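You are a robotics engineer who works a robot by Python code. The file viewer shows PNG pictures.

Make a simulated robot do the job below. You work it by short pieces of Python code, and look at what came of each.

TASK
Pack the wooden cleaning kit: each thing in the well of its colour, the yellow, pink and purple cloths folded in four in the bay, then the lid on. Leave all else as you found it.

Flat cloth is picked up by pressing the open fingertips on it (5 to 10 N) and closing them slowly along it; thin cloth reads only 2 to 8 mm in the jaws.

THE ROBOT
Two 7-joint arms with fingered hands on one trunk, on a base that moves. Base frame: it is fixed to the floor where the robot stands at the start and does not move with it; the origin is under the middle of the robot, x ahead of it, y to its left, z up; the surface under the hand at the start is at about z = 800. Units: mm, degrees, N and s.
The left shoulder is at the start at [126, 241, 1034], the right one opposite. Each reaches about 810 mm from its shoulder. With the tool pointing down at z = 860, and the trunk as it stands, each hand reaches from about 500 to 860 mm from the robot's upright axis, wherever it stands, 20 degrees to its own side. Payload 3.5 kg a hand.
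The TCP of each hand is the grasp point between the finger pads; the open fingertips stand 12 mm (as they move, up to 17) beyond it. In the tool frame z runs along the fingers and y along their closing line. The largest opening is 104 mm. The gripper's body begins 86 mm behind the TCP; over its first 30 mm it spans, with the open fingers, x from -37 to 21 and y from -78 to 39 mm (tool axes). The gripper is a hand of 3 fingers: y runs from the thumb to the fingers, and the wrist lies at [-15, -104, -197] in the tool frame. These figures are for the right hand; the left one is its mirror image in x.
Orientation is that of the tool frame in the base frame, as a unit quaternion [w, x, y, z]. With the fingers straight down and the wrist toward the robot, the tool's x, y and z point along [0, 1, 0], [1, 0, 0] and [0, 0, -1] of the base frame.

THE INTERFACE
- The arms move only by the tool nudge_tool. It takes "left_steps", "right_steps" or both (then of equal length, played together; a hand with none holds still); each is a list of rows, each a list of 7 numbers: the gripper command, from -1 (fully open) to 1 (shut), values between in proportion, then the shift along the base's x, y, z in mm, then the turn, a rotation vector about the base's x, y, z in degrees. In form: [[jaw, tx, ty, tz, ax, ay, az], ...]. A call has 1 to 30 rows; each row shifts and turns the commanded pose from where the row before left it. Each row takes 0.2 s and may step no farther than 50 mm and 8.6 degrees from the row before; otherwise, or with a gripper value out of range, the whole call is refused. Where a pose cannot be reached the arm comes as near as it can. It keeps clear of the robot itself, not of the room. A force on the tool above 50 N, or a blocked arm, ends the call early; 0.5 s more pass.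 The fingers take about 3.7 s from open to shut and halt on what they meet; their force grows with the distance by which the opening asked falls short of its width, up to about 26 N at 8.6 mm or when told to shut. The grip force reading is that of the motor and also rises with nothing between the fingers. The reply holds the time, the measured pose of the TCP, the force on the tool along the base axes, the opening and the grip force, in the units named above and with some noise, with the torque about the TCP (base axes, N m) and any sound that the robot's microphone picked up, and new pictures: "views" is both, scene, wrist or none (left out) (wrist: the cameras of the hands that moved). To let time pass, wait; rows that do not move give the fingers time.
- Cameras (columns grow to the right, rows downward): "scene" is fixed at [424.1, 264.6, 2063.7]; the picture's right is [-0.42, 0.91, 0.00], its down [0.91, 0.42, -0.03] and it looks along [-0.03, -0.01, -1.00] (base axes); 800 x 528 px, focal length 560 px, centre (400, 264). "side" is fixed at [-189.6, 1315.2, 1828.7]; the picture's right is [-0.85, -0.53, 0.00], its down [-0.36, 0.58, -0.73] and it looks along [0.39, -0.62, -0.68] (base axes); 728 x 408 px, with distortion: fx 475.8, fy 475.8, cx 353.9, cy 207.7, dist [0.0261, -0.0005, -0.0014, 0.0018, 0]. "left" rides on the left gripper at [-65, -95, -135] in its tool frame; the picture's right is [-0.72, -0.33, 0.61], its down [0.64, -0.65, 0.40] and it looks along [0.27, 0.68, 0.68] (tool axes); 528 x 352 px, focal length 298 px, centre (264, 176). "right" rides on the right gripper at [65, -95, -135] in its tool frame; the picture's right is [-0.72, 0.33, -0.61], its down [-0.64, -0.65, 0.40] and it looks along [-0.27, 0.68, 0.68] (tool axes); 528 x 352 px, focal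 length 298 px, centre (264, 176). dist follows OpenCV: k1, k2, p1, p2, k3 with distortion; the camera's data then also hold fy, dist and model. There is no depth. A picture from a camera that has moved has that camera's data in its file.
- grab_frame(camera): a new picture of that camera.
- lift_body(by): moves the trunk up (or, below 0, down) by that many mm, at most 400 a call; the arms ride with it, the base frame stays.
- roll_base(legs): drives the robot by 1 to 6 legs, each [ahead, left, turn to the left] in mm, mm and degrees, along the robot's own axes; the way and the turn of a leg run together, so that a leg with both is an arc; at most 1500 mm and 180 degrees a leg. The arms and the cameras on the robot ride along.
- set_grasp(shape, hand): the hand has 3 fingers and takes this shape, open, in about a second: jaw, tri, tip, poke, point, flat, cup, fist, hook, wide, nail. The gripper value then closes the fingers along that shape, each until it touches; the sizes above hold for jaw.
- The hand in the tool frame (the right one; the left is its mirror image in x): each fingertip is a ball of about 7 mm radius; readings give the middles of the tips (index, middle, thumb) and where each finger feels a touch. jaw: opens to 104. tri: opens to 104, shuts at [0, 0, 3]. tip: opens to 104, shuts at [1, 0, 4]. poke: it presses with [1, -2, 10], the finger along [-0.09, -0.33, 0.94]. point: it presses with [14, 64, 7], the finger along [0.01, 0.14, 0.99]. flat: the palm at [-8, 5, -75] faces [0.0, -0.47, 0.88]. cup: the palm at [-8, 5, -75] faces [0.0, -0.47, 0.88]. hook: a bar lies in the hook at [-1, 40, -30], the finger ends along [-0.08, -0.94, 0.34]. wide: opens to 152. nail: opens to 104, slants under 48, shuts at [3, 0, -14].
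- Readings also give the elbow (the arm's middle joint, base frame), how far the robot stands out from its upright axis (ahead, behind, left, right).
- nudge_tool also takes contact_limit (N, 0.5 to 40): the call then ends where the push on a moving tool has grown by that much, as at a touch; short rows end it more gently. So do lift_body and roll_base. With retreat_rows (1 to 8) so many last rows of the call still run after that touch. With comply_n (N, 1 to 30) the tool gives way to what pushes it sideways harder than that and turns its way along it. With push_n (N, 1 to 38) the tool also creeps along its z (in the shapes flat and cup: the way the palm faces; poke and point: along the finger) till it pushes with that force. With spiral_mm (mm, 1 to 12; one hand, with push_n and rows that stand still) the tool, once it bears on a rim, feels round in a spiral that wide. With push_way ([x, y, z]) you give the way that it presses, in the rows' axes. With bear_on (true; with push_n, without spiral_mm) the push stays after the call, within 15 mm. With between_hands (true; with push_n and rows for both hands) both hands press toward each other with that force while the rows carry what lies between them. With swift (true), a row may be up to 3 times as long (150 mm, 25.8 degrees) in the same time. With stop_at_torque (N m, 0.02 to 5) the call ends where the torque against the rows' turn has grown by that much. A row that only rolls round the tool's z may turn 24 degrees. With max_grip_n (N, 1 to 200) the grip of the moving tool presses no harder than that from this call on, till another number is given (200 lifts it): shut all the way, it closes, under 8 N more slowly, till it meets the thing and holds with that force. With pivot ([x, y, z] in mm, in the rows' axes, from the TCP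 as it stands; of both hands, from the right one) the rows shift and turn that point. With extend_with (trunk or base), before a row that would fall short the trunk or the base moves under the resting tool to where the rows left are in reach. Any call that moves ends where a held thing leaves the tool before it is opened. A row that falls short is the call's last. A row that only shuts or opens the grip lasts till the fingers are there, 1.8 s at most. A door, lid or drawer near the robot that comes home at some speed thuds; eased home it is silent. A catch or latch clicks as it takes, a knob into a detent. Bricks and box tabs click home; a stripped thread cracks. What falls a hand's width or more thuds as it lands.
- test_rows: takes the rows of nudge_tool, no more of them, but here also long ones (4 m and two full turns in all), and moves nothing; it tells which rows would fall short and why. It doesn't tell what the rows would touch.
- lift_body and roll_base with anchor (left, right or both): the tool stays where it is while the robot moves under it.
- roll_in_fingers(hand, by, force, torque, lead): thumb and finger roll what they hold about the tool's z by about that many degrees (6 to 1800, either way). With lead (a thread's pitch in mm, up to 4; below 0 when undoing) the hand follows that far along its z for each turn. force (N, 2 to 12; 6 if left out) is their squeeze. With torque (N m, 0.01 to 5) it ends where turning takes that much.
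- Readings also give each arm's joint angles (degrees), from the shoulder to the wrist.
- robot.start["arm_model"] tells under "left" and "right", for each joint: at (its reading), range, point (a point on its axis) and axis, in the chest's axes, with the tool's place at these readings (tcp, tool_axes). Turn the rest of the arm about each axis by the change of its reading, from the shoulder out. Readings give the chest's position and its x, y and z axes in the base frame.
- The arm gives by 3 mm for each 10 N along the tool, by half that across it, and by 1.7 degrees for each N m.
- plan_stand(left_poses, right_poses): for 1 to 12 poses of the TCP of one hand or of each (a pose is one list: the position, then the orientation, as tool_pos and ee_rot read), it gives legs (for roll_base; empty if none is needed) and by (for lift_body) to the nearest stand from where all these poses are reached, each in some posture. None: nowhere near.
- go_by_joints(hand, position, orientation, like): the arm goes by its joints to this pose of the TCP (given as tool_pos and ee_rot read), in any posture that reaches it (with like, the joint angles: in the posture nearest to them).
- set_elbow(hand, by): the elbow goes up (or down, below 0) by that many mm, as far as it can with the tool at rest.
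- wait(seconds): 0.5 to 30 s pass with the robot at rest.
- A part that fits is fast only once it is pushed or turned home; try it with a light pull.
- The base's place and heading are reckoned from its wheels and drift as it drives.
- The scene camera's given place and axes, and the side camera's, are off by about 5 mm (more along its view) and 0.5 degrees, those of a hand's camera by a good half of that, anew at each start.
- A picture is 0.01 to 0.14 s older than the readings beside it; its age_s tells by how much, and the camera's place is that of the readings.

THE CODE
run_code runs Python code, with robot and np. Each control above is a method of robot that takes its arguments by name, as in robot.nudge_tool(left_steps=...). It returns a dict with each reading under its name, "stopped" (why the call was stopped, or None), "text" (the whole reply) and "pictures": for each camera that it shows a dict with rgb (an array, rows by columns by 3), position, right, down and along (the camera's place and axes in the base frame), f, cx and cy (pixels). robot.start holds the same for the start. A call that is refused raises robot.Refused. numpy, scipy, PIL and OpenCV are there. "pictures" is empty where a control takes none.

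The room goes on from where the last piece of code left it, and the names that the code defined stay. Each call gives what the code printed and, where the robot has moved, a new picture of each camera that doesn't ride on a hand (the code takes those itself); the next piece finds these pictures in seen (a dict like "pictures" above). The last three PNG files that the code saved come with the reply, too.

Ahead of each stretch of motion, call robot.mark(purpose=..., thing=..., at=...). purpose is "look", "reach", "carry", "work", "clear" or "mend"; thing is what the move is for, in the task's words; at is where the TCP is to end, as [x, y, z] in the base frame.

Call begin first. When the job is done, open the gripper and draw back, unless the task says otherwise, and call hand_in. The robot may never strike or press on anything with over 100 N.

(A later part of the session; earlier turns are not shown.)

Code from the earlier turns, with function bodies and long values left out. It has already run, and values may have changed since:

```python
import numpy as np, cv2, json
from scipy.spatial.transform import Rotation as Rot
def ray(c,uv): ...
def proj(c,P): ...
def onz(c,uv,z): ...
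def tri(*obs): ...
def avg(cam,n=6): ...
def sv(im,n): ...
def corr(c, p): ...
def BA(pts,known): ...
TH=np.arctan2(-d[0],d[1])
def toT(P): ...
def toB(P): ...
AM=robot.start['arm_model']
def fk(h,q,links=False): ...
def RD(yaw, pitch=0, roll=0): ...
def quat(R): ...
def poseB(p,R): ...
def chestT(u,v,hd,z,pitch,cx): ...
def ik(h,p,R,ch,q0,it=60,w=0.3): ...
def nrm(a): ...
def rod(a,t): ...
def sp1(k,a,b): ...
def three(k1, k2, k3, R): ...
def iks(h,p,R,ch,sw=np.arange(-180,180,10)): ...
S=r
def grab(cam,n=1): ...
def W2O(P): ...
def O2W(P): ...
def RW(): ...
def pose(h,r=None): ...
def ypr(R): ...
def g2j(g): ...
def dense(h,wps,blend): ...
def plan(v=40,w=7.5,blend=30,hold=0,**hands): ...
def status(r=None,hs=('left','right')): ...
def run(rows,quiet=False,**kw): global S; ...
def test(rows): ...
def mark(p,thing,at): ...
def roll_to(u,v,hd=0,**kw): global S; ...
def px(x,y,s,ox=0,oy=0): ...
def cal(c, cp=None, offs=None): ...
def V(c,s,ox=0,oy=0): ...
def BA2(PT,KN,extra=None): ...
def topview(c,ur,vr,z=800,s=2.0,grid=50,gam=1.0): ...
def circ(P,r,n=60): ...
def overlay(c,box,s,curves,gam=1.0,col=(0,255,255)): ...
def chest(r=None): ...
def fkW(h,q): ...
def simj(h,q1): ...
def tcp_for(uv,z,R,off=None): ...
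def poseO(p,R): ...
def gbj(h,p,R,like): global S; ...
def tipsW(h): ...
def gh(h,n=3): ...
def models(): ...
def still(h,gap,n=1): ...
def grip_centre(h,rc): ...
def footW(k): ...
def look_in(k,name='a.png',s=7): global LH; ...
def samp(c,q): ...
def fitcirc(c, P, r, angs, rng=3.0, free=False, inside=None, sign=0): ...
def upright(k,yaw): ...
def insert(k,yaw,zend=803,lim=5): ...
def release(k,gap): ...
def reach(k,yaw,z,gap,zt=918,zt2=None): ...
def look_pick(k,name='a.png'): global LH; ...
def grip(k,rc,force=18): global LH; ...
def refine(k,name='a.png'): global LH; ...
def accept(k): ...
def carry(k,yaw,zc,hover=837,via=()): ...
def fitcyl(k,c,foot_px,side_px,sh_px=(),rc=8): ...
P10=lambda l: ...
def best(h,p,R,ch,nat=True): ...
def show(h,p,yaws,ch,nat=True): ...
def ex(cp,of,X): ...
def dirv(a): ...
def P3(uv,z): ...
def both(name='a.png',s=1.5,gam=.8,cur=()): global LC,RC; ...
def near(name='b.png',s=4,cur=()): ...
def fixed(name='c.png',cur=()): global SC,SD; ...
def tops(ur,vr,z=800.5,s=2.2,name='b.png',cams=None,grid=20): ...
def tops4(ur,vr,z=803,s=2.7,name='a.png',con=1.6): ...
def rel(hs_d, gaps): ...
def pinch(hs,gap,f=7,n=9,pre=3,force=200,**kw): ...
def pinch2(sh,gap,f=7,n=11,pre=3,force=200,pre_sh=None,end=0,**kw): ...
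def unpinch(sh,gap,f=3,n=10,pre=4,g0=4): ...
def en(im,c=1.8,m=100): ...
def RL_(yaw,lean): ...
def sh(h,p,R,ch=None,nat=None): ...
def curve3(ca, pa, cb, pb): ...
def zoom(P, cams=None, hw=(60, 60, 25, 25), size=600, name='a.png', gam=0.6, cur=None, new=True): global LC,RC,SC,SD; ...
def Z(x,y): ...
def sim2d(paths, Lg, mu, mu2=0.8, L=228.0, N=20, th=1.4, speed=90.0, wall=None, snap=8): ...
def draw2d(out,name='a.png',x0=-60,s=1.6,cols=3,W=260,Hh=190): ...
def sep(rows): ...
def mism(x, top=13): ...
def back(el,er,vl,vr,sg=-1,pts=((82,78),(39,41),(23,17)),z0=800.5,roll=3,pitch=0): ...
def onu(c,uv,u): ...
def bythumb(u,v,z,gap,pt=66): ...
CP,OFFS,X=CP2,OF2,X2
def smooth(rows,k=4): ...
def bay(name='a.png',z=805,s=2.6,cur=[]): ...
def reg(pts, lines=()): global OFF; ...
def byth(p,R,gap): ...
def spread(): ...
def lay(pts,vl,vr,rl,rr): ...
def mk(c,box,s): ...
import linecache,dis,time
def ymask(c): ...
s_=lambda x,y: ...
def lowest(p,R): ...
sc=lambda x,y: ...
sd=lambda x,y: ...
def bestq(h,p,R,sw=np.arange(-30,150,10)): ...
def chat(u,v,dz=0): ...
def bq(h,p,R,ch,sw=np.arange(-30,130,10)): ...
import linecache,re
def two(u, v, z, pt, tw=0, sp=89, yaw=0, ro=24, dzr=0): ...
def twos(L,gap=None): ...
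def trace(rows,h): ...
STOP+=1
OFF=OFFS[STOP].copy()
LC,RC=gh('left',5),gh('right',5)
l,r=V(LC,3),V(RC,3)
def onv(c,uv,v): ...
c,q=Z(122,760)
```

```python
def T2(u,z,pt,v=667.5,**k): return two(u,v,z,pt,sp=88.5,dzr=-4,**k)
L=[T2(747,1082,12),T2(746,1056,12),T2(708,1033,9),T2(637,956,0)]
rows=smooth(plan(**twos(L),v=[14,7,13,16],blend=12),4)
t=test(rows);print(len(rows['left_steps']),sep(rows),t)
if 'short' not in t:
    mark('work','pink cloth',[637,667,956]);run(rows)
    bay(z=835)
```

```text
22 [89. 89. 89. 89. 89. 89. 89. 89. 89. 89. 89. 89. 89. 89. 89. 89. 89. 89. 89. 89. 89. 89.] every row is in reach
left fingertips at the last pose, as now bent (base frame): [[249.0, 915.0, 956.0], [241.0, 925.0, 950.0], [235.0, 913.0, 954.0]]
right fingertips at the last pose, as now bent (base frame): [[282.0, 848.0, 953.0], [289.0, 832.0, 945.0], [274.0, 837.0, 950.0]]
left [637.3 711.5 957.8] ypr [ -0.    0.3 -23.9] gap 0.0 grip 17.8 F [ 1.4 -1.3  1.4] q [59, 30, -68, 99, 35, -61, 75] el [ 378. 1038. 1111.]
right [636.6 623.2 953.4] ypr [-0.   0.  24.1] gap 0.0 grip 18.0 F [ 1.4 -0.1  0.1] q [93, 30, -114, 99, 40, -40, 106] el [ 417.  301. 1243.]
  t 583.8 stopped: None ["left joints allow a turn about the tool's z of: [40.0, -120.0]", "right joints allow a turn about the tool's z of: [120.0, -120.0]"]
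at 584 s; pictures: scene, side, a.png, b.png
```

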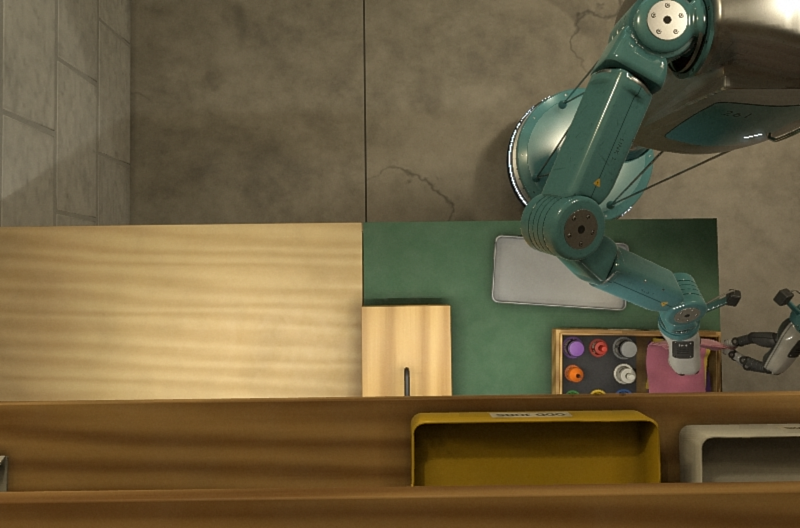

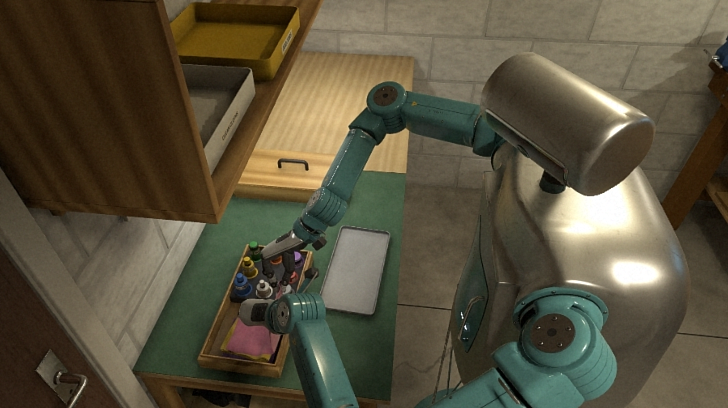

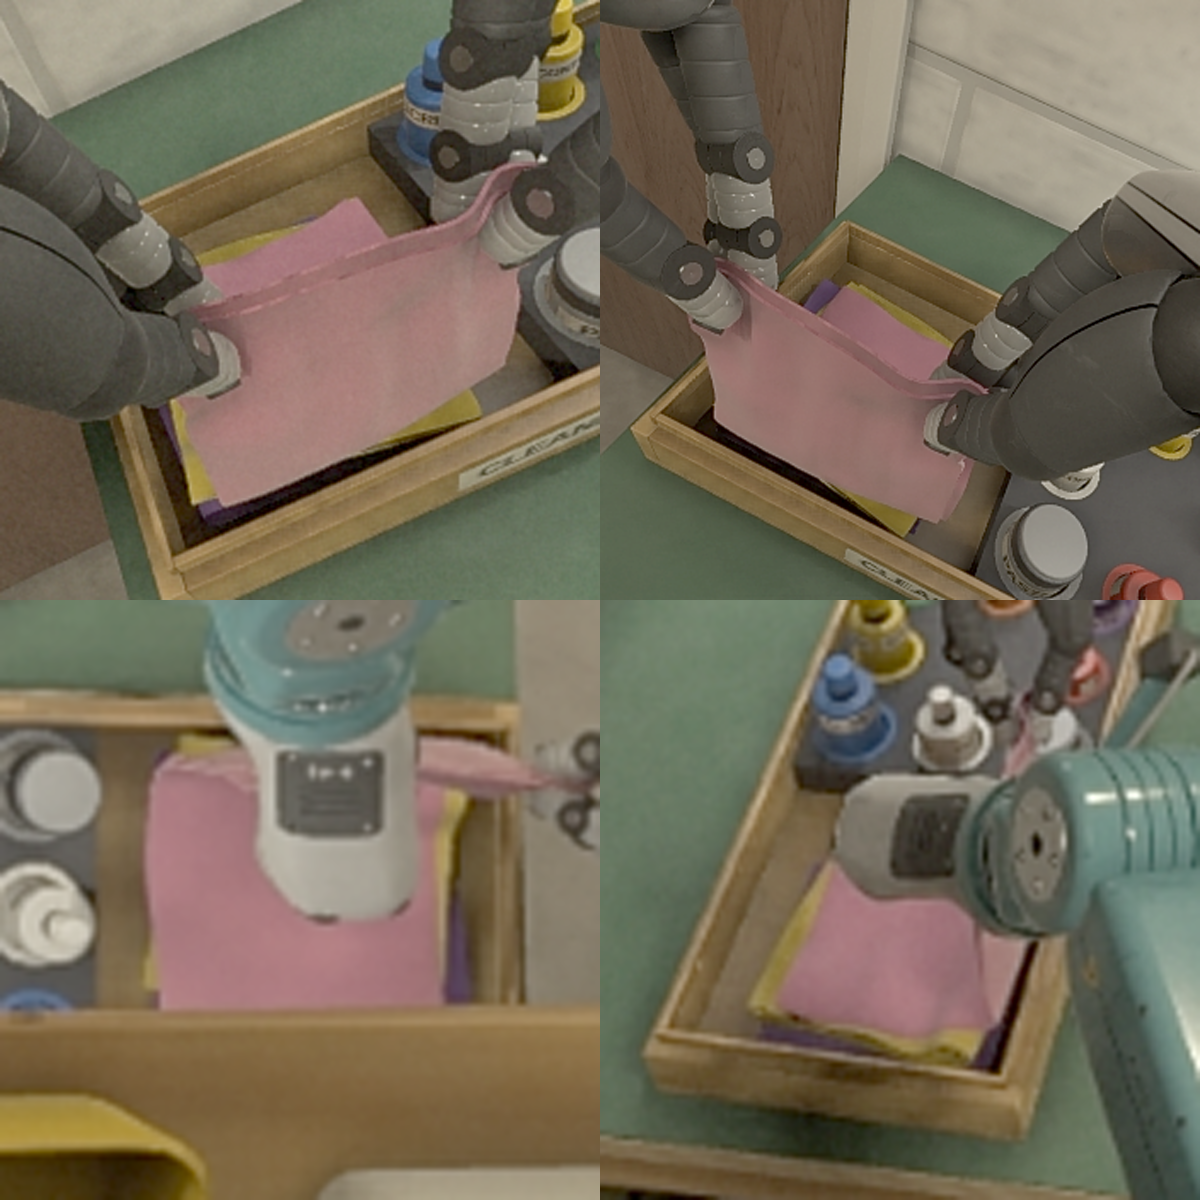

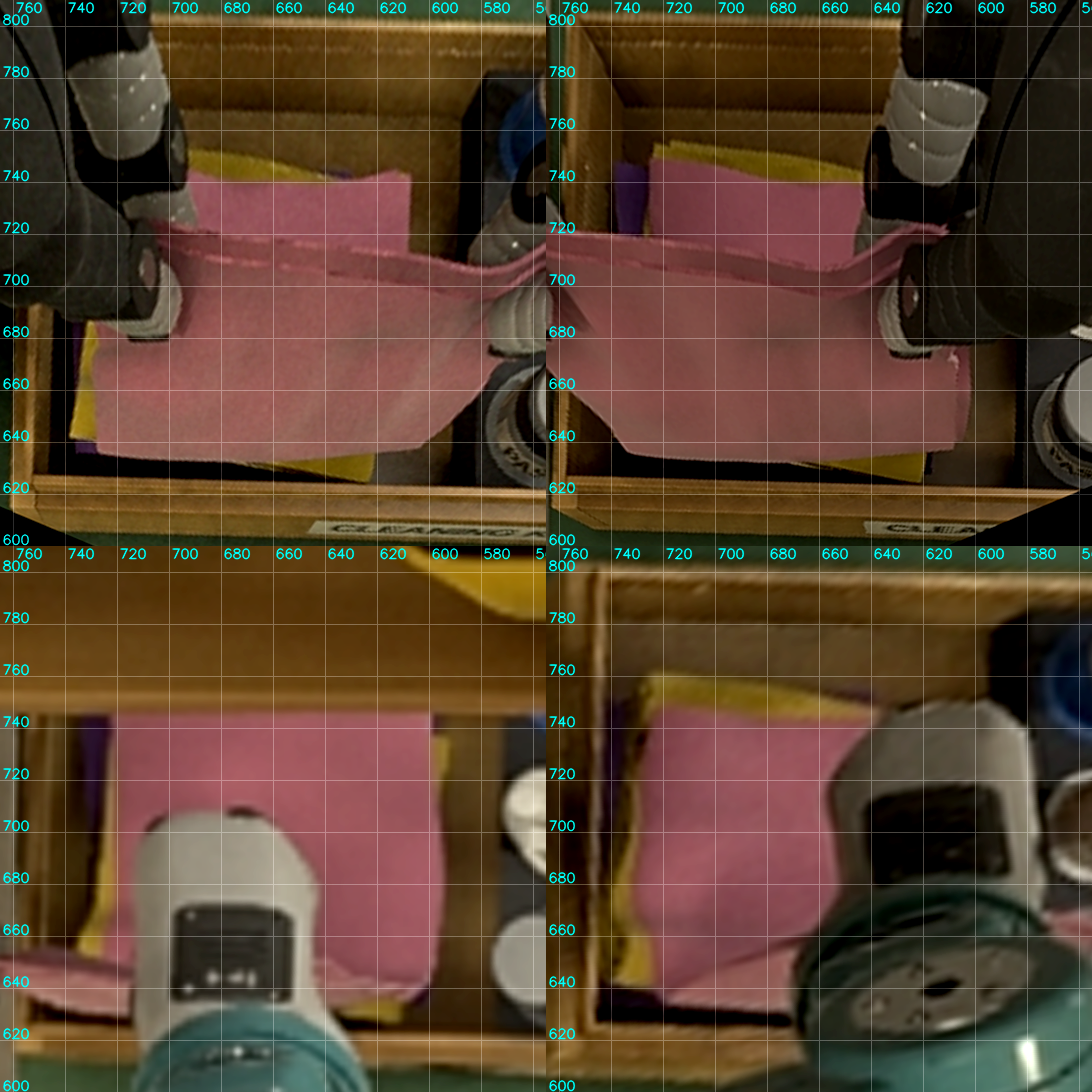

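```python
print('far left',tri(Z(845,287),Z(779,1000)),'far right',[onz(Z(358,198)[0],[Z(358,198)[1]],z) for z in (825,830,835)])
L=[T2(671,919,0,v=667),T2(708,881,-2,v=666),T2(724,856,-3,v=666)]
rows=plan(**twos(L),v=[15,13,9],blend=15,hold=1)
t=test(rows);print(len(rows['left_steps']),sep(rows),t)
if 'short' not in t:
    mark('work','pink cloth',[724,666,856]);run(rows)
    bay(z=838)
```

```text
far left (array([744.8, 722.4, 839.9]), [array([ 0.2, -0.2]), array([0.1, 0.1])]) far right [array([749.3, 603.4, 825. ]), array([745.6, 605.2, 830. ]), array([741.9, 607. , 835. ])]
13 [88. 88. 89. 89. 89. 89. 89. 89. 89. 89. 89. 89. 89.] every row is in reach
left fingertips at the last pose, as now bent (base frame): [[326.0, 955.0, 856.0], [318.0, 965.0, 850.0], [312.0, 953.0, 855.0]]
right fingertips at the last pose, as now bent (base frame): [[360.0, 888.0, 853.0], [367.0, 872.0, 845.0], [352.0, 876.0, 851.0]]
left [723.4 710.6 858. ] ypr [ -0.2  -3.4 -24. ] gap 0.0 grip 17.9 F [ 0.1 -1.6  2. ] q [61, 14, -70, 54, 49, -40, 52] el [ 402.  955. 1104.]
right [723.5 622.4 853.9] ypr [-0.  -3.2 23.8] gap 0.0 grip 17.7 F [ 1.7 -0.1  0.6] q [82, 12, -119, 53, 76, -19, 70] el [ 434.  393. 1181.]
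  t 586.6 stopped: None ["left joints allow a turn about the tool's z of: [10.0, -50.0]", "right joints allow a turn about the tool's z of: [50.0, 0.0]"]
at 587 s; pictures: scene, side, a.png, b.png
```

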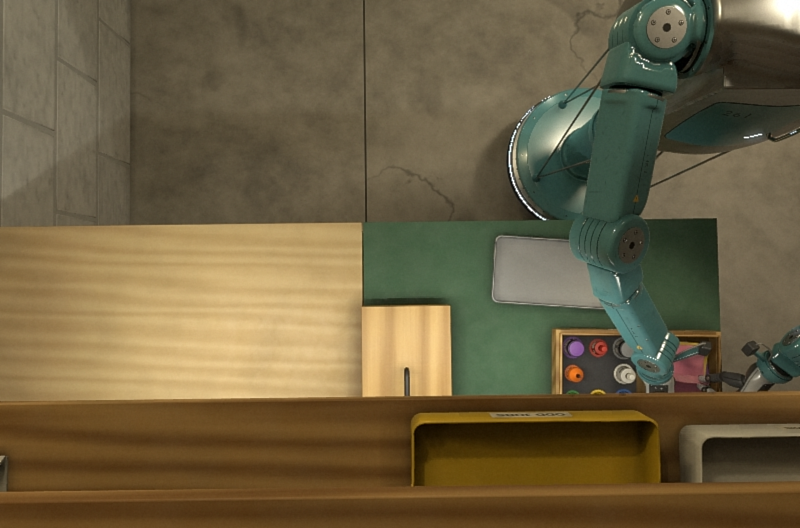

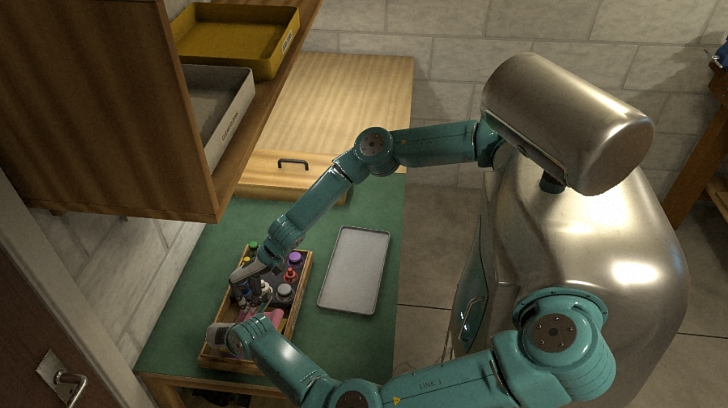

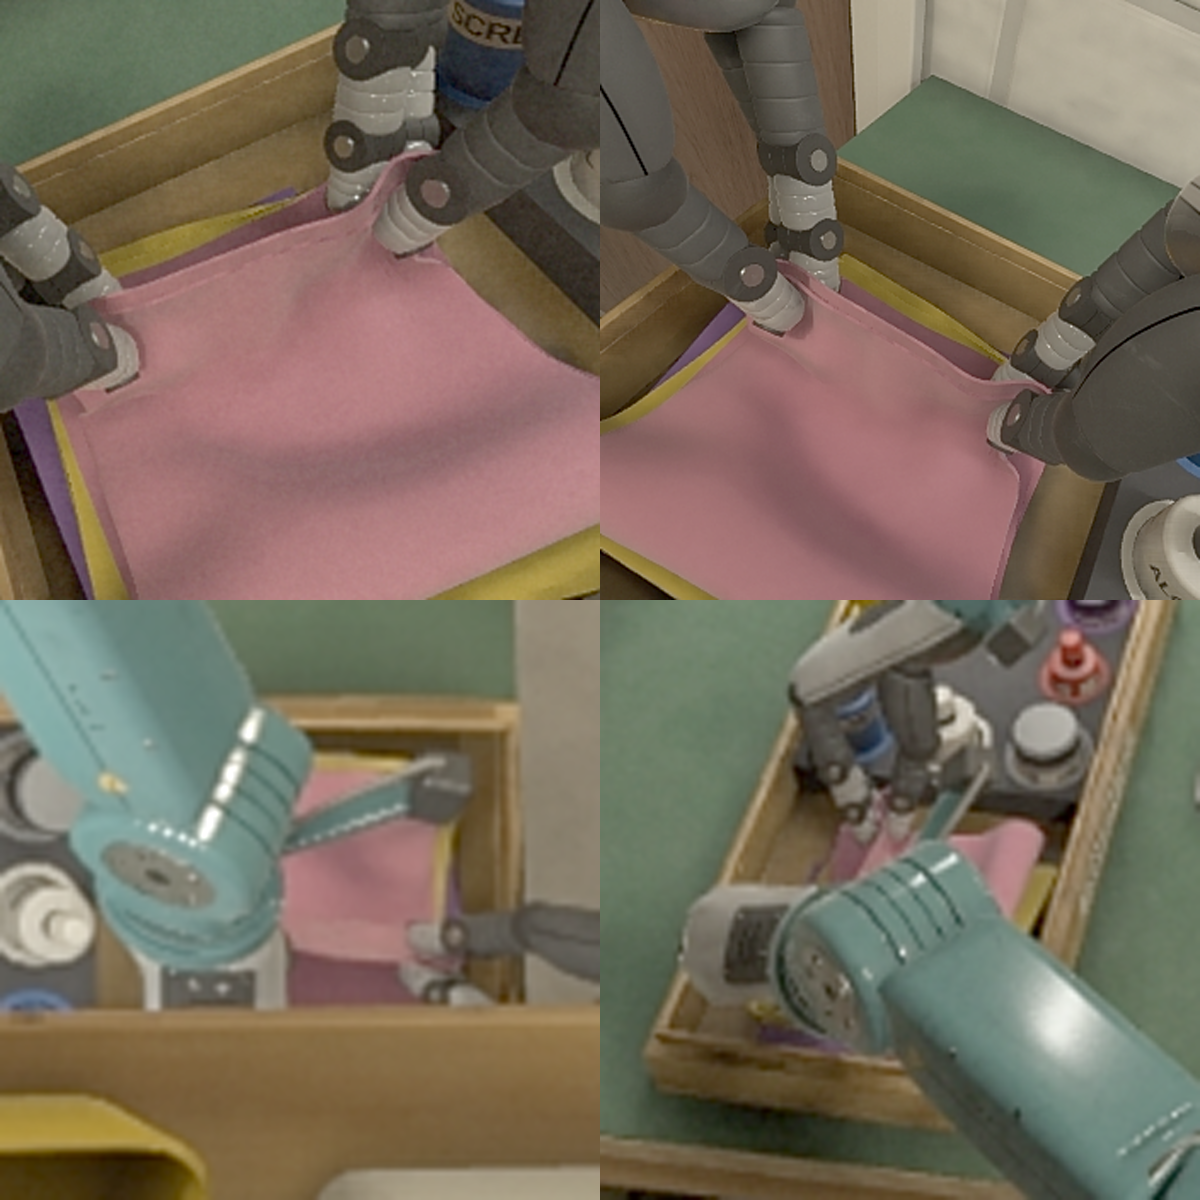

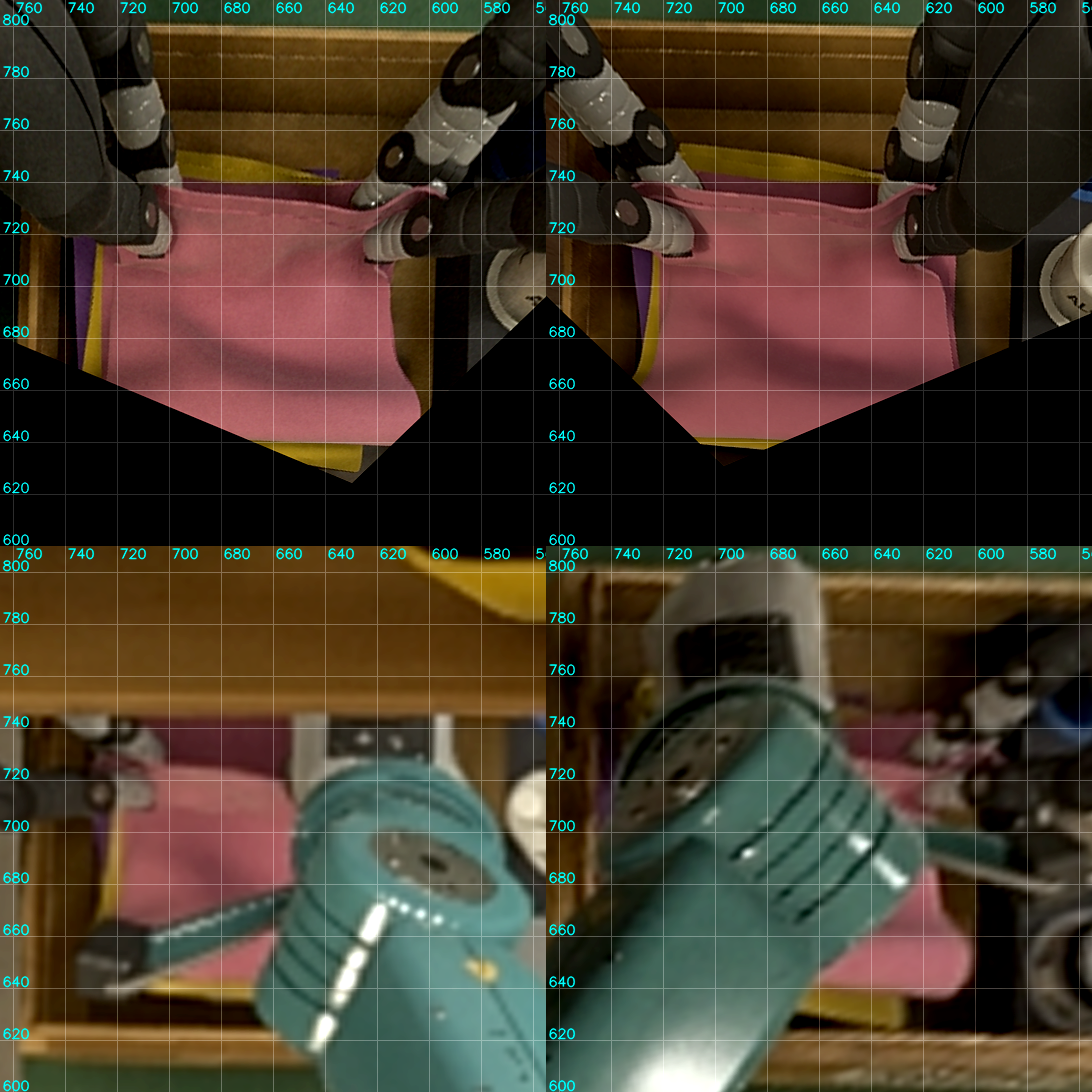

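```python
tl,tr=tipsW('left')[2],tipsW('right')[2];print(tl,tr)
def TH2(du,dz,pt,g): return dict(left=byth(tl+[du,0,dz],RD(0,pt,-24),g),right=byth(tr+[du,0,dz],RD(0,pt,24),g))
L=[TH2(2,1,-2,20),TH2(13,4,3,22),TH2(22,14,8,22),TH2(20,45,8,22)]
for w in L: print(w['left'][0].round(),w['right'][0].round())
rows=plan(**twos(L),v=[2.5,4.5,7,14],w=3,blend=5,hold=1)
t=test(rows);print(len(rows['left_steps']),t)
if 'short' not in t:
    mark('clear','pink cloth',(L[-1]['left'][0]+L[-1]['right'][0])/2);run(rows)
    bay(z=842)
```

```text
[714.6 709.2 855. ] [713.4 622.9 850.2]
[735. 710. 858.] [734. 622. 853.]
[747. 710. 863.] [746. 622. 858.]
[755. 710. 874.] [754. 622. 870.]
[753. 710. 905.] [752. 622. 901.]
14 every row is in reach
left fingertips at the last pose, as now bent (base frame): [[352.0, 969.0, 904.0], [346.0, 979.0, 898.0], [339.0, 967.0, 901.0]]
right fingertips at the last pose, as now bent (base frame): [[386.0, 900.0, 900.0], [393.0, 885.0, 892.0], [379.0, 889.0, 896.0]]
left [753.6 710.  905.2] ypr [  0.2   8.  -24. ] gap 22.7 grip 0.1 F [ 0.8 -1.3  1. ] q [62, 16, -68, 61, 35, -37, 59] el [ 403.  966. 1107.]
right [752.7 621.  901. ] ypr [ 0.1  8.  23.9] gap 21.2 grip 0.1 F [ 2.  -0.1  0.3] q [81, 17, -108, 60, 43, -22, 88] el [ 429.  368. 1180.]
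  t 589.7 stopped: None ["left joints allow a turn about the tool's z of: [20.0, -70.0]", "right joints allow a turn about the tool's z of: [70.0, -50.0]"]
at 590 s; pictures: scene, side, a.png, b.png
```

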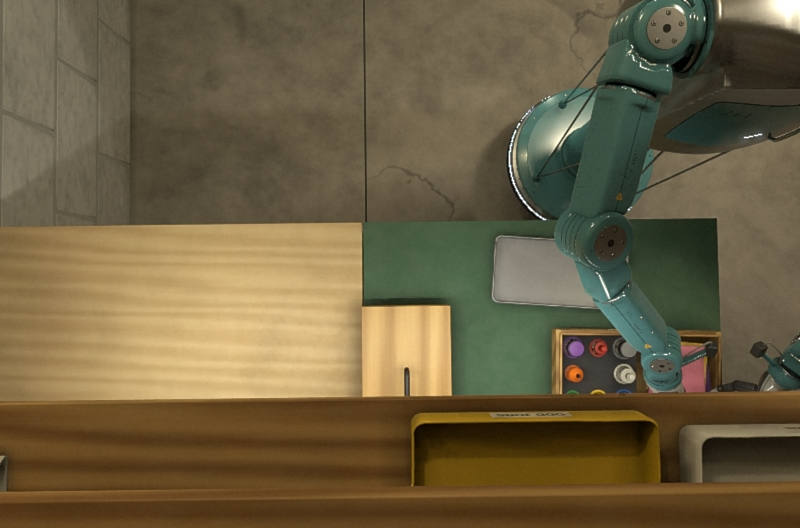

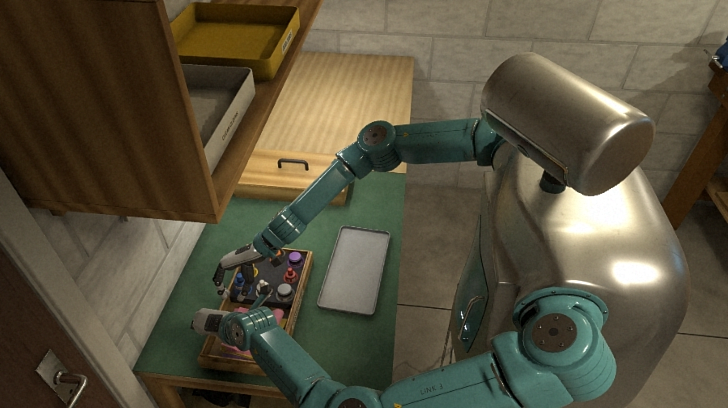

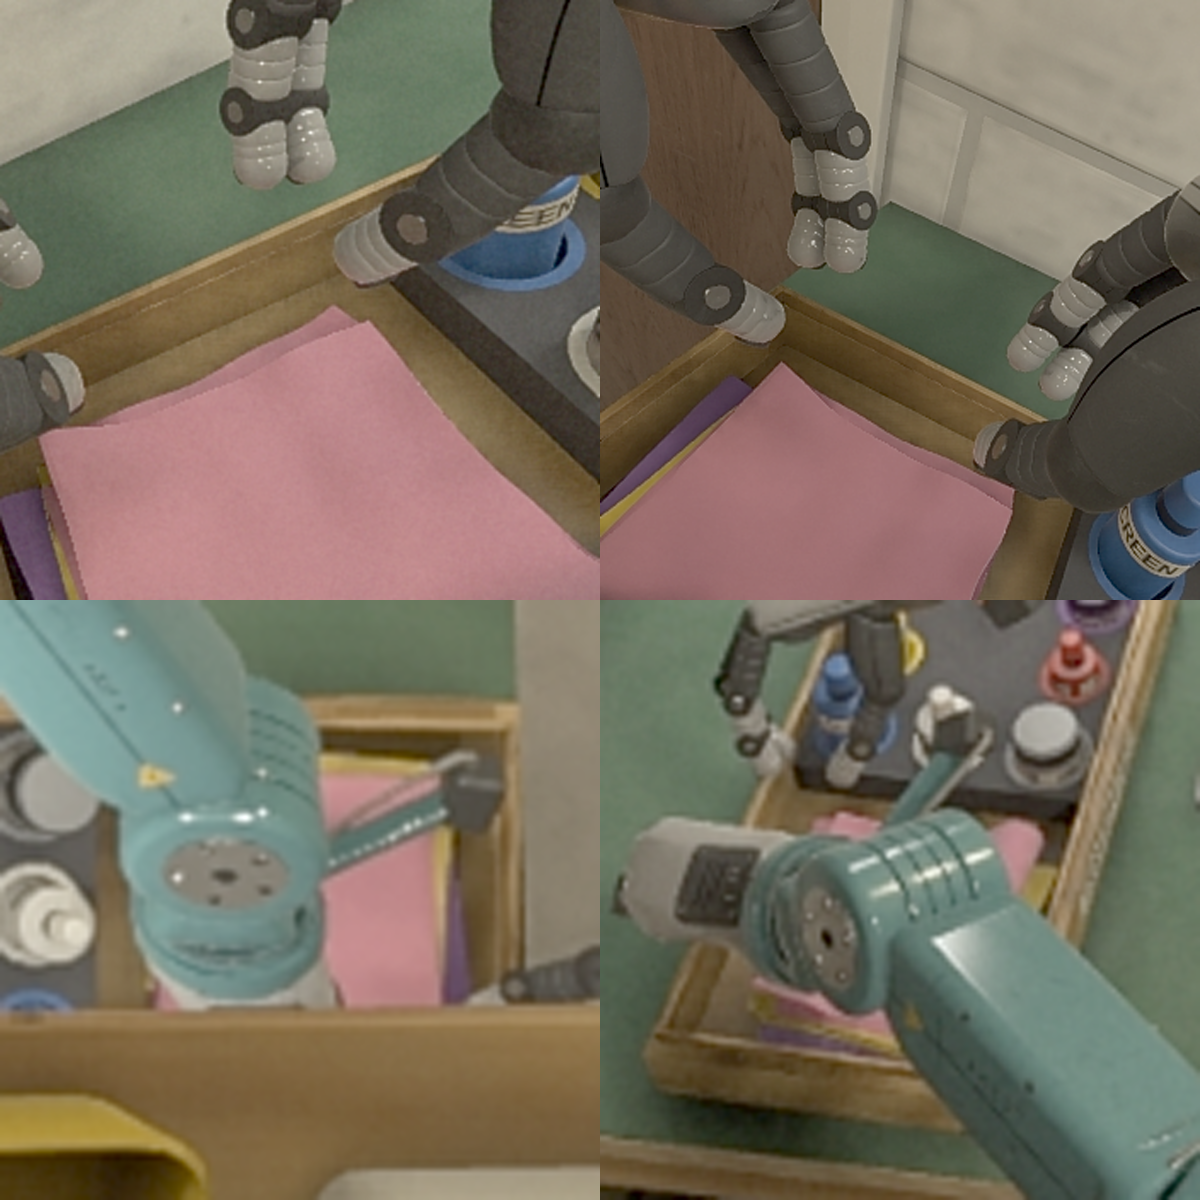

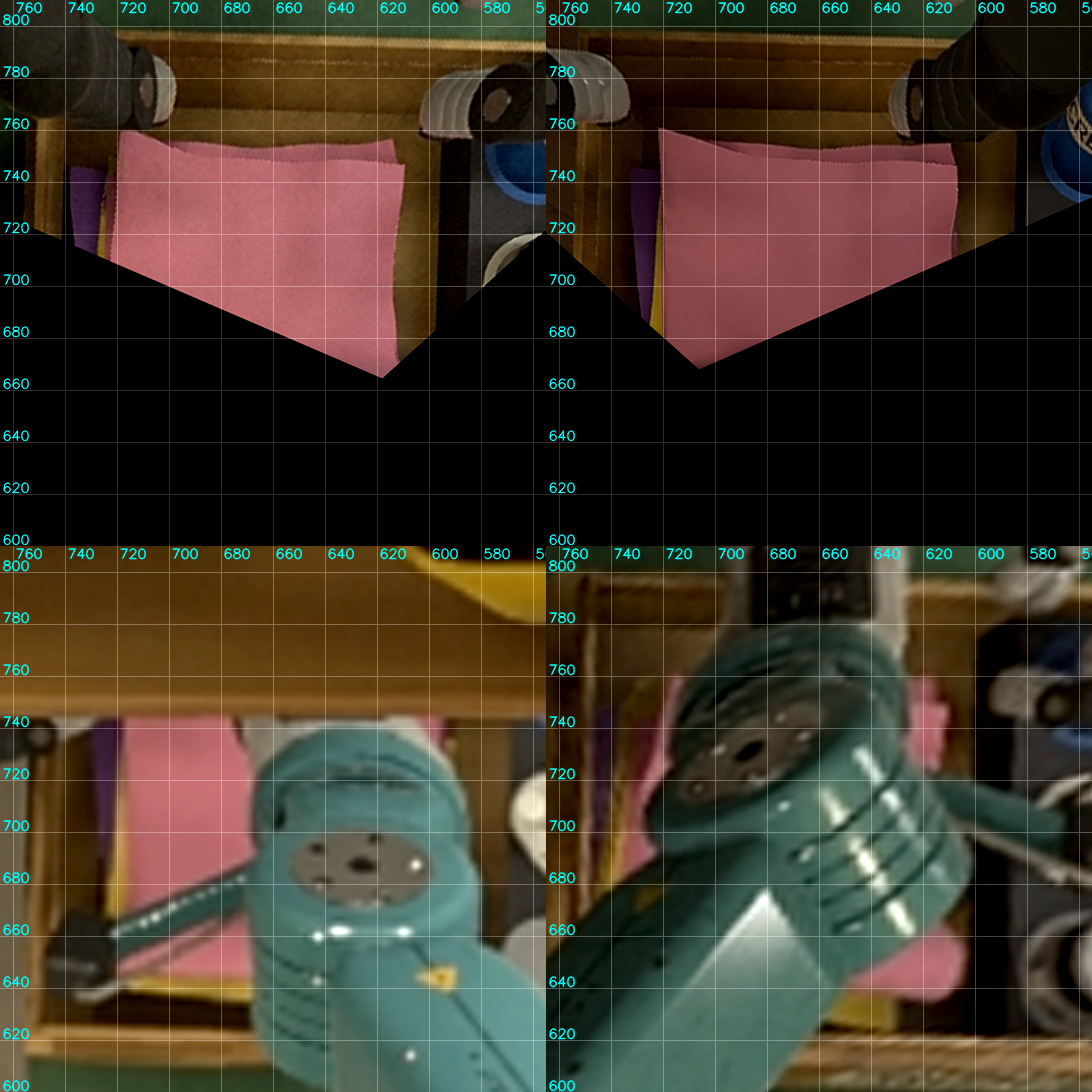

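```python
ch=chest();x,y,th=S['robot x, y, heading'];bb=O2W([x,y,0]);hd0=th-np.degrees(TH)-OFF[2];print(ch[0],bb,hd0)
m=AM['right'];P_=np.array(m['point'],float);print('a+b',np.linalg.norm(P_[3]-P_[1])+np.linalg.norm(P_[5]-P_[3]),P_[1],m['range'])
def chat2(u,v,hd):
    Rz=Rot.from_euler('z',hd-hd0,degrees=True).as_matrix();return (np.array([u,v,0])+Rz@(ch[0]-[bb[0],bb[1],0]),Rz@ch[1])
def mg(h,p,R,c):
    b=bq(h,p,R,c,np.arange(0,130,15));return -1 if b is None else b[0]
for h,sg,vs,hs in(('right',1,(280,340,400,460),(20,30,40,50,60)),('left',-1,(60,120,180,240),(-15,-25,-35,-45))):
  for v in vs:
    for hd in hs:
        c=chat2(98,v,hd)
        print(h,v,hd,[mg(h,*w,c) for w in [((731,73,888),RD(90*sg)),((700,130,990),RD(70*sg)),((660,350,995),RD(30*sg)),((705,579,995),RD(-1)),((705,579,920),RD(-1))]])
```

```text
[ 125.8  672.3 1263.4] [ 91.7 673.7   0. ] -0.5450637851635642
a+b 582.7931532323587 [  20.  -240.5    0. ] [[-66.0, 170.0], [-23.0, 147.0], [-147.0, 147.0], [2.0, 144.0], [-164.0, 164.0], [-115.0, 115.0], [-172.0, 172.0]]
right 280 20 [45, 55, 42, -1, -1]
right 280 30 [57, 46, 31, 10, -1]
right 280 40 [57, 40, 21, 34, 32]
right 280 50 [31, 27, 12, 34, 39]
right 280 60 [26, 24, 6, 31, 37]
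right 340 20 [35, 51, 34, 8, -1]
right 340 30 [49, 50, 24, 31, 28]
right 340 40 [54, 38, 15, 35, 38]
right 340 50 [27, 24, 8, 32, 37]
right 340 60 [23, 21, 3, 30, 35]
right 400 20 [-1, 51, 29, 26, 24]
right 400 30 [34, 50, 20, 38, 38]
right 400 40 [41, 35, 12, 34, 37]
right 400 50 [27, 22, 7, 32, 35]
right 400 60 [22, 17, 4, 22, 33]
right 460 20 [-1, 50, 27, 38, 37]
right 460 30 [-1, 49, 18, 37, 37]
right 460 40 [-1, 34, 12, 34, 35]
right 460 50 [-1, 22, 8, 26, 33]
right 460 60 [-1, 14, 8, 21, 26]
left 60 -15 [31, 58, 38, 61, 61]
left 60 -25 [56, 49, 32, 43, 52]
left 60 -35 [56, 40, 28, 34, 43]
left 60 -45 [58, 34, 28, 33, 39]
left 120 -15 [-1, 57, 33, 60, 66]
left 120 -25 [50, 52, 26, 42, 50]
left 120 -35 [59, 41, 22, 35, 41]
left 120 -45 [60, 34, 20, 31, 40]
left 180 -15 [-1, 53, 31, 51, 56]
left 180 -25 [38, 56, 23, 44, 48]
left 180 -35 [60, 45, 17, 37, 41]
left 180 -45 [62, 36, 14, 28, 38]
left 240 -15 [-1, 42, 32, 44, 49]
left 240 -25 [-1, 58, 23, 37, 43]
left 240 -35 [48, 50, 15, 34, 39]
left 240 -45 [64, 40, 10, 30, 37]
at 590 s; pictures: none, as the robot has not moved
```

```python
def fake(h,p,R):
    s=-1 if h=='left' else 1
    return dict(position=np.array(p,float)+R@[65*s,-95,-135],right=R@nrm([-.72,.33*s,-.61*s]),down=R@nrm([-.64*s,-.65,.40]),along=R@nrm([-.27*s,.68,.68]),f=298,cx=264,cy=176)
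ST=(98,380,32);cF=chat2(*ST)
def box3(c,L_,W_,z0,z1,yaw):
    Rz=Rot.from_euler('z',yaw,degrees=True).as_matrix();q=[np.array([c[0],c[1],0])+Rz@[a*W_/2,b*L_/2,0] for a,b in((-1,-1),(-1,1),(1,1),(1,-1),(-1,-1))]
    return [[p+[0,0,z] for p in q] for z in(z0,z1)]+[[p+[0,0,z0],p+[0,0,z1]] for p in q[:4]]
cur=box3((705,578.5),359,189,800,834,-1.15)+box3((705,578.5),359,189,846,906,-1.15)
ims=[]
for p,R in[((470,690,890),RD(-25,25,-10)),((470,690,890),RD(-10,25,-24)),((450,660,880),RD(-25,30,-24)),((460,720,900),RD(-35,20,-24)),((440,640,890),RD(-15,15,-24)),((440,700,900),RD(-25,10,-10))]:
    c=fake('left',p,R);im=LC['rgb'].copy()
    for cu in cur:
        q=proj(c,np.array(cu));cv2.polylines(im,[q.round().astype(np.int32)],False,(0,255,255),1)
    ims.append(im);print(p,ypr(R),c['position'].round(),bq('left',p,R,cF))
sv(np.vstack([np.hstack(ims[:3]),np.hstack(ims[3:])]),'a.png')
print(S['text'][-1500:])
```

```text
(470, 690, 890) [-25.  25. -10.] [320. 715. 981.] (51, 50, [30, 32, -41, 92, 83, -42, -40], [52, 804, 1031])
(470, 690, 890) [-10.  25. -24.] [322. 712. 986.] (52, 50, [27, 32, -40, 91, 87, -37, -31], [42, 800, 1026])
(450, 660, 880) [-25.  30. -24.] [306. 722. 962.] (60, 80, [49, 40, -76, 84, -38, 31, 105], [73, 853, 1088])
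(460, 720, 900) [-35.  20. -24.] [ 342.  797. 1008.] (59, 90, [67, 36, -88, 67, -35, 50, 110], [129, 865, 1140])
(440, 640, 890) [-15.  15. -24.] [ 313.  669. 1010.] (43, 40, [23, 27, -34, 101, 68, -54, -15], [45, 772, 1006])
(440, 700, 900) [-25.  10. -10.] [ 315.  713. 1026.] (44, 40, [29, 28, -31, 99, 64, -66, -24], [62, 789, 1021])
time_s: 589.7
left_tool_pos: [346.1, 972.0, 905.2]
left_ee_rot: [0.213, 0.514, 0.83, -0.048]
left_ft_force: [1.3, -0.8, 1.0]
left_torque: [0.08, 0.24, 0.04]
left_finger_gap: 22.7
left_finger_force: 0.1
left_shape: jaw
left_fingertips: [[-6.1, 18.0, 4.3], [10.0, 18.1, 4.2], [0.8, -19.2, 3.2]]
left_joint angles: [61.6, 15.7, -67.8, 61.0, 35.4, -36.9, 59.3]
left_elbow: [-84.0, 1034.0, 1107.0]
right_tool_pos: [387.0, 893.0, 901.0]
right_ee_rot: [-0.142, 0.49, 0.844, 0.165]
right_ft_force: [1.8, 0.8, 0.3]
right_torque: [-0.13, 0.19, 0.11]
right_finger_gap: 21.2
right_finger_force: 0.1
right_shape: jaw
right_fingertips: [[6.1, 18.1, 3.3], [-11.2, 18.0, 2.9], [0.2, -18.5, 3.4]]
right_joint angles: [80.7, 16.8, -107.8, 60.1, 43.1, -22.1, 88.0]
right_elbow: [219.0, 518.0, 1180.0]
left joints allow a turn about the tool's z of: [20.0, -70.0]
right joints allow a turn about the tool's z of: [70.0, -50.0]
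trunk travel left (down, up): [-358.0, 396.0]
robot x, y, heading: [-221.6, 629.8, 27.4]
stands out: [710.0, 240.0, 370.0, 380.0]
chest position: [-190.8, 644.5, 1263.4]
chest axes: [[0.8836, 0.4604, -0.086], [-0.4621, 0.8868, 0.0], [0.0762, 0.0397, 0.9963]]
at 590 s; pictures: a.png
```

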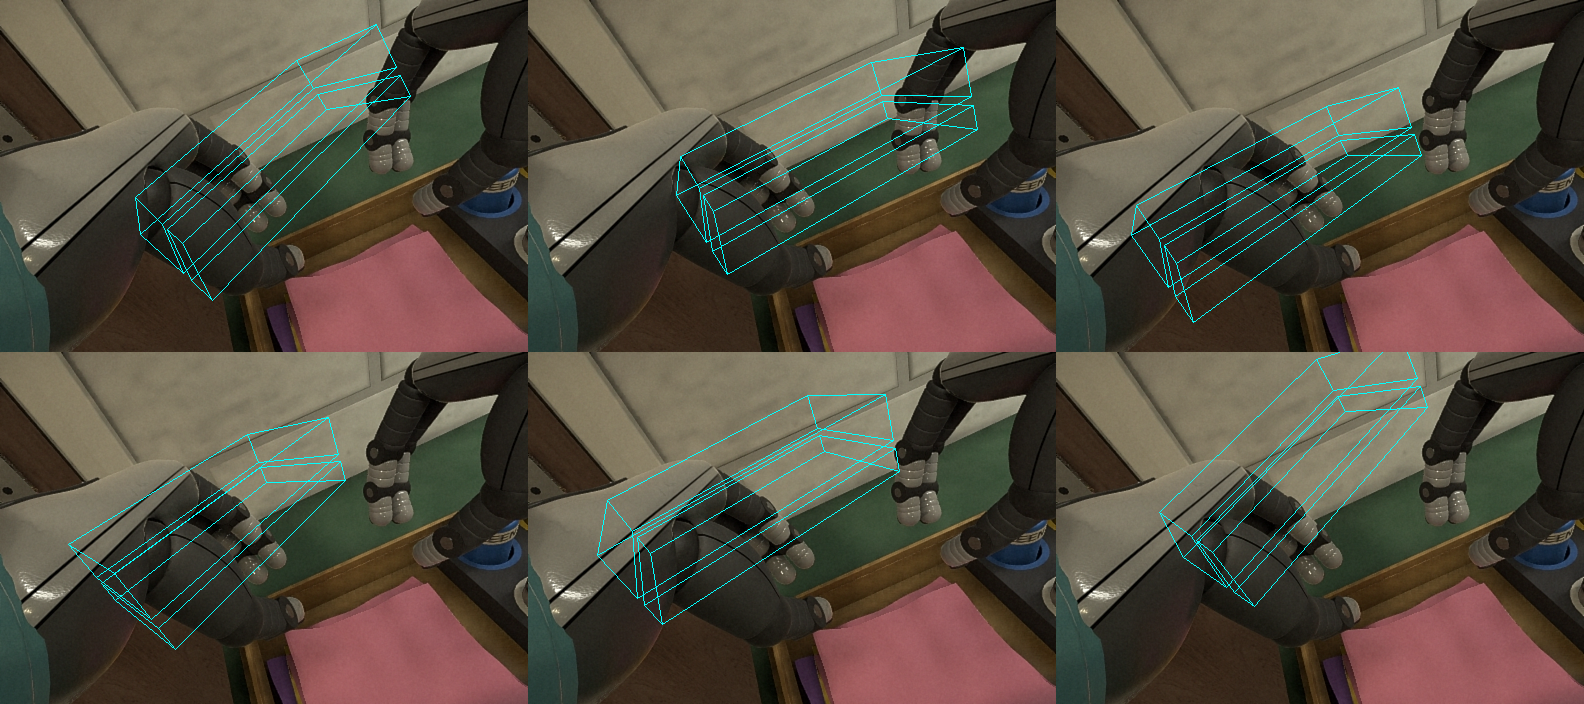

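```python
mask=np.zeros((352,528),np.uint8)
cv2.fillPoly(mask,[np.array([(0,140),(110,120),(150,100),(195,105),(255,150),(298,195),(298,225),(310,255),(300,280),(225,300),(150,270),(110,300),(50,352),(0,352)])],1)
dist=cv2.distanceTransform(1-mask,cv2.DIST_L2,3)
rng=np.random.default_rng(0);best=[]
pts=np.array([[614,759,815],[614,759,850],[606,401,815],[606,401,850]],float)
for i in range(40000):
    p=np.array([rng.uniform(400,520),rng.uniform(600,800),rng.uniform(865,960)]);a=(rng.uniform(-25,35),rng.uniform(10,60),rng.uniform(-30,15))
    R=RD(*a);c=fake('left',p,R)
    if ((pts-c['position'])@c['along']).min()<50: continue
    q=proj(c,pts)
    if (q<18).any() or (q[:,0]>510).any() or (q[:,1]>334).any(): continue
    if dist[q[:,1].astype(int),q[:,0].astype(int)].min()<16: continue
    best.append((((pts-c['position'])@c['along']).mean(),p.round(),np.round(a),c['position'].round()))
best.sort(key=lambda x:x[0]);print(len(best));ims=[]
for b in best[:200]:
    m_=bq('left',b[1],RD(*b[2]),cF)
    if m_ and m_[0]>30:
        print(b,m_)
        c=fake('left',b[1],RD(*b[2]));im=LC['rgb'].copy()
        for cu in cur: cv2.polylines(im,[proj(c,np.array(cu)).round().astype(np.int32)],False,(0,255,255),1)
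        ims.append(im)
        if len(ims)==6: break
sv(np.vstack([np.hstack(ims[:3]),np.hstack(ims[3:])]),'a.png')
```

```text
350
(np.float64(273.80139643343654), array([516., 617., 875.]), array([-14.,  28.,   1.]), array([358., 586., 948.])) (44, 50, [32, 25, -60, 99, 13, -29, 24], [79, 776, 1015])
(np.float64(278.8921266833239), array([516., 603., 885.]), array([ -4.,  30., -13.]), array([358., 582., 965.])) (44, 50, [31, 26, -59, 99, 14, -25, 35], [75, 776, 1014])
(np.float64(281.46547827724055), array([519., 639., 896.]), array([ -3.,  34., -25.]), array([357., 645., 967.])) (53, 60, [36, 31, -61, 90, 81, -10, -18], [74, 807, 1037])
(np.float64(281.56700505994513), array([510., 637., 875.]), array([-13.,  32.,  -5.]), array([347., 618., 944.])) (47, 50, [28, 28, -54, 96, 34, -20, 5], [60, 780, 1014])
(np.float64(285.9199298390821), array([520., 620., 896.]), array([-12.,  20., -12.]), array([ 376.,  615., 1000.])) (47, 60, [44, 28, -65, 96, 43, -33, 18], [112, 810, 1054])
(np.float64(286.2489290376951), array([515., 663., 879.]), array([ -9.,  43., -25.]), array([345., 688., 923.])) (56, 80, [47, 33, -80, 76, 16, 23, 52], [96, 830, 1068])
at 590 s; pictures: a.png
```

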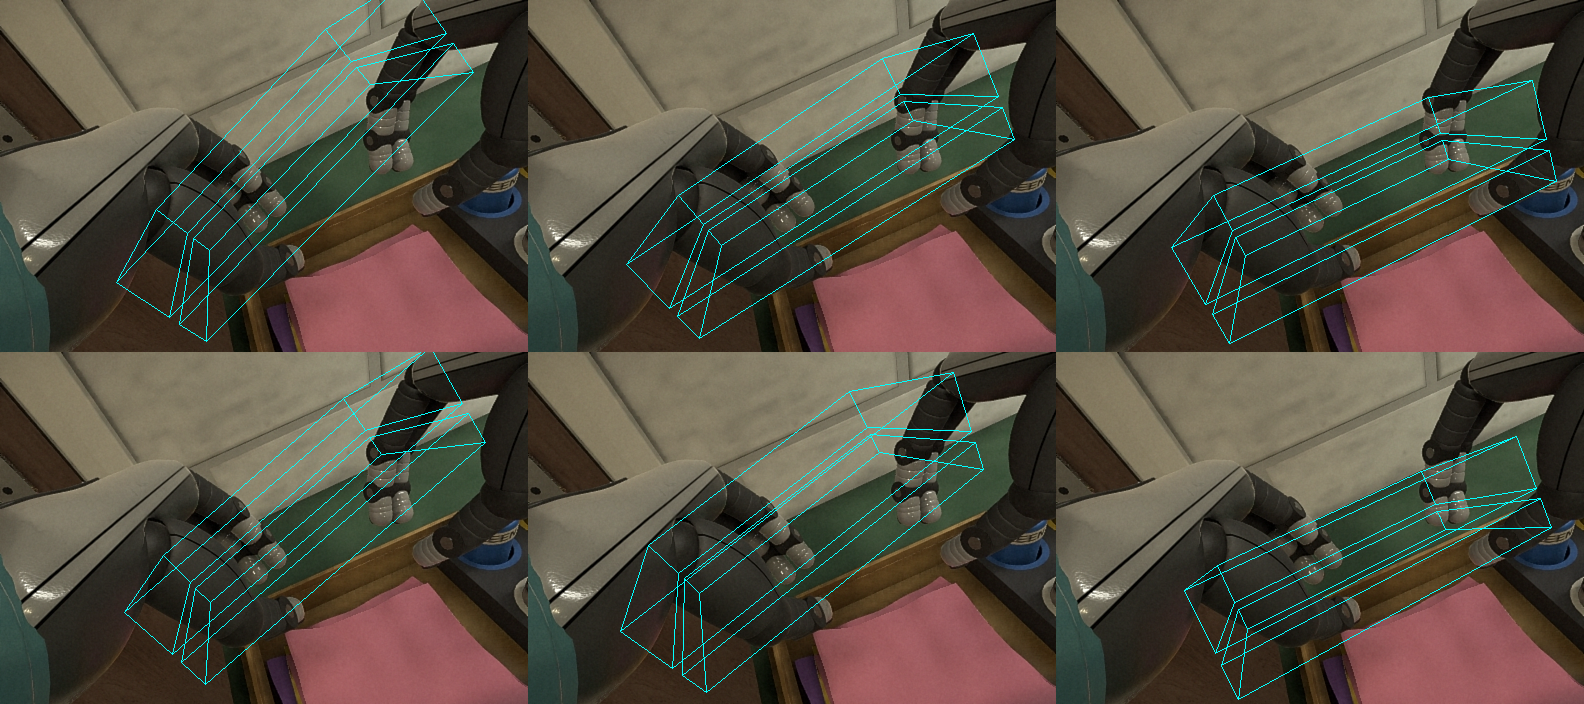

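```python
def here(p,R,st=ST):
    Rz=Rot.from_euler('z',hd0-st[2],degrees=True).as_matrix();return (np.array([bb[0],bb[1],0])+Rz@(np.array(p,float)-[st[0],st[1],0]),Rz@R)
LV=here((503,645,897),RD(-3,34,-22));RV=here((640,370,985),RD(55,4,0))
print(LV[0],ypr(LV[1]),RV[0],ypr(RV[1]))
rows=smooth(plan(left=[([690,705,930],RD(-10,18,-24),20),(LV[0],LV[1],20)],right=[([705,575,955],RD(8,7,14),40),(RV[0],RV[1],40)],v=[22,32],blend=40),3)
t=test(rows);print(len(rows['left_steps']),t)
cl=[p+R@[-65,-95,-135] for p,R in trace(rows,'left')];cr=[p+R@[65,-95,-135] for p,R in trace(rows,'right')]
print(np.linalg.norm(np.array(cl)-cr,axis=1).round())
if 'short' not in t:
    mark('clear','pink cloth',RV[0]);run(rows)
    bay(z=848)
```

```text
[575.7 679.2 897. ] [-35.5  34.  -22. ] [543.3 373.7 985. ] [22.5  4.  -0. ]
16 every row is in reach
left fingertips at the last pose, as now bent (base frame): [[218.0, 852.0, 906.0], [223.0, 867.0, 901.0], [189.0, 862.0, 884.0]]
right fingertips at the last pose, as now bent (base frame): [[325.0, 594.0, 982.0], [338.0, 583.0, 983.0], [306.0, 562.0, 981.0]]
[ 82.  88. 101. 117. 137. 160. 186. 215. 244. 273. 302. 331. 361. 384. 396. 399.]
left [575.8 679.8 897. ] ypr [-35.3  33.9 -22.1] gap 21.2 grip 0.0 F [ 0.6 -0.9  1.8] q [42, 37, -72, 96, 13, -5, 54] el [ 310. 1071. 1062.]
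right [543.4 374.3 984.8] ypr [22.5  4.2  0.4] gap 39.6 grip 0.1 F [1.  0.4 0.5] q [108, 76, -123, 122, 54, -35, 41] el [ 239.  144. 1269.]
  t 593.3 stopped: None ["left joints allow a turn about the tool's z of: [280.0, -110.0]", "right joints allow a turn about the tool's z of: [130.0, -10.0]"]
at 593 s; pictures: scene, side, a.png, b.png
```

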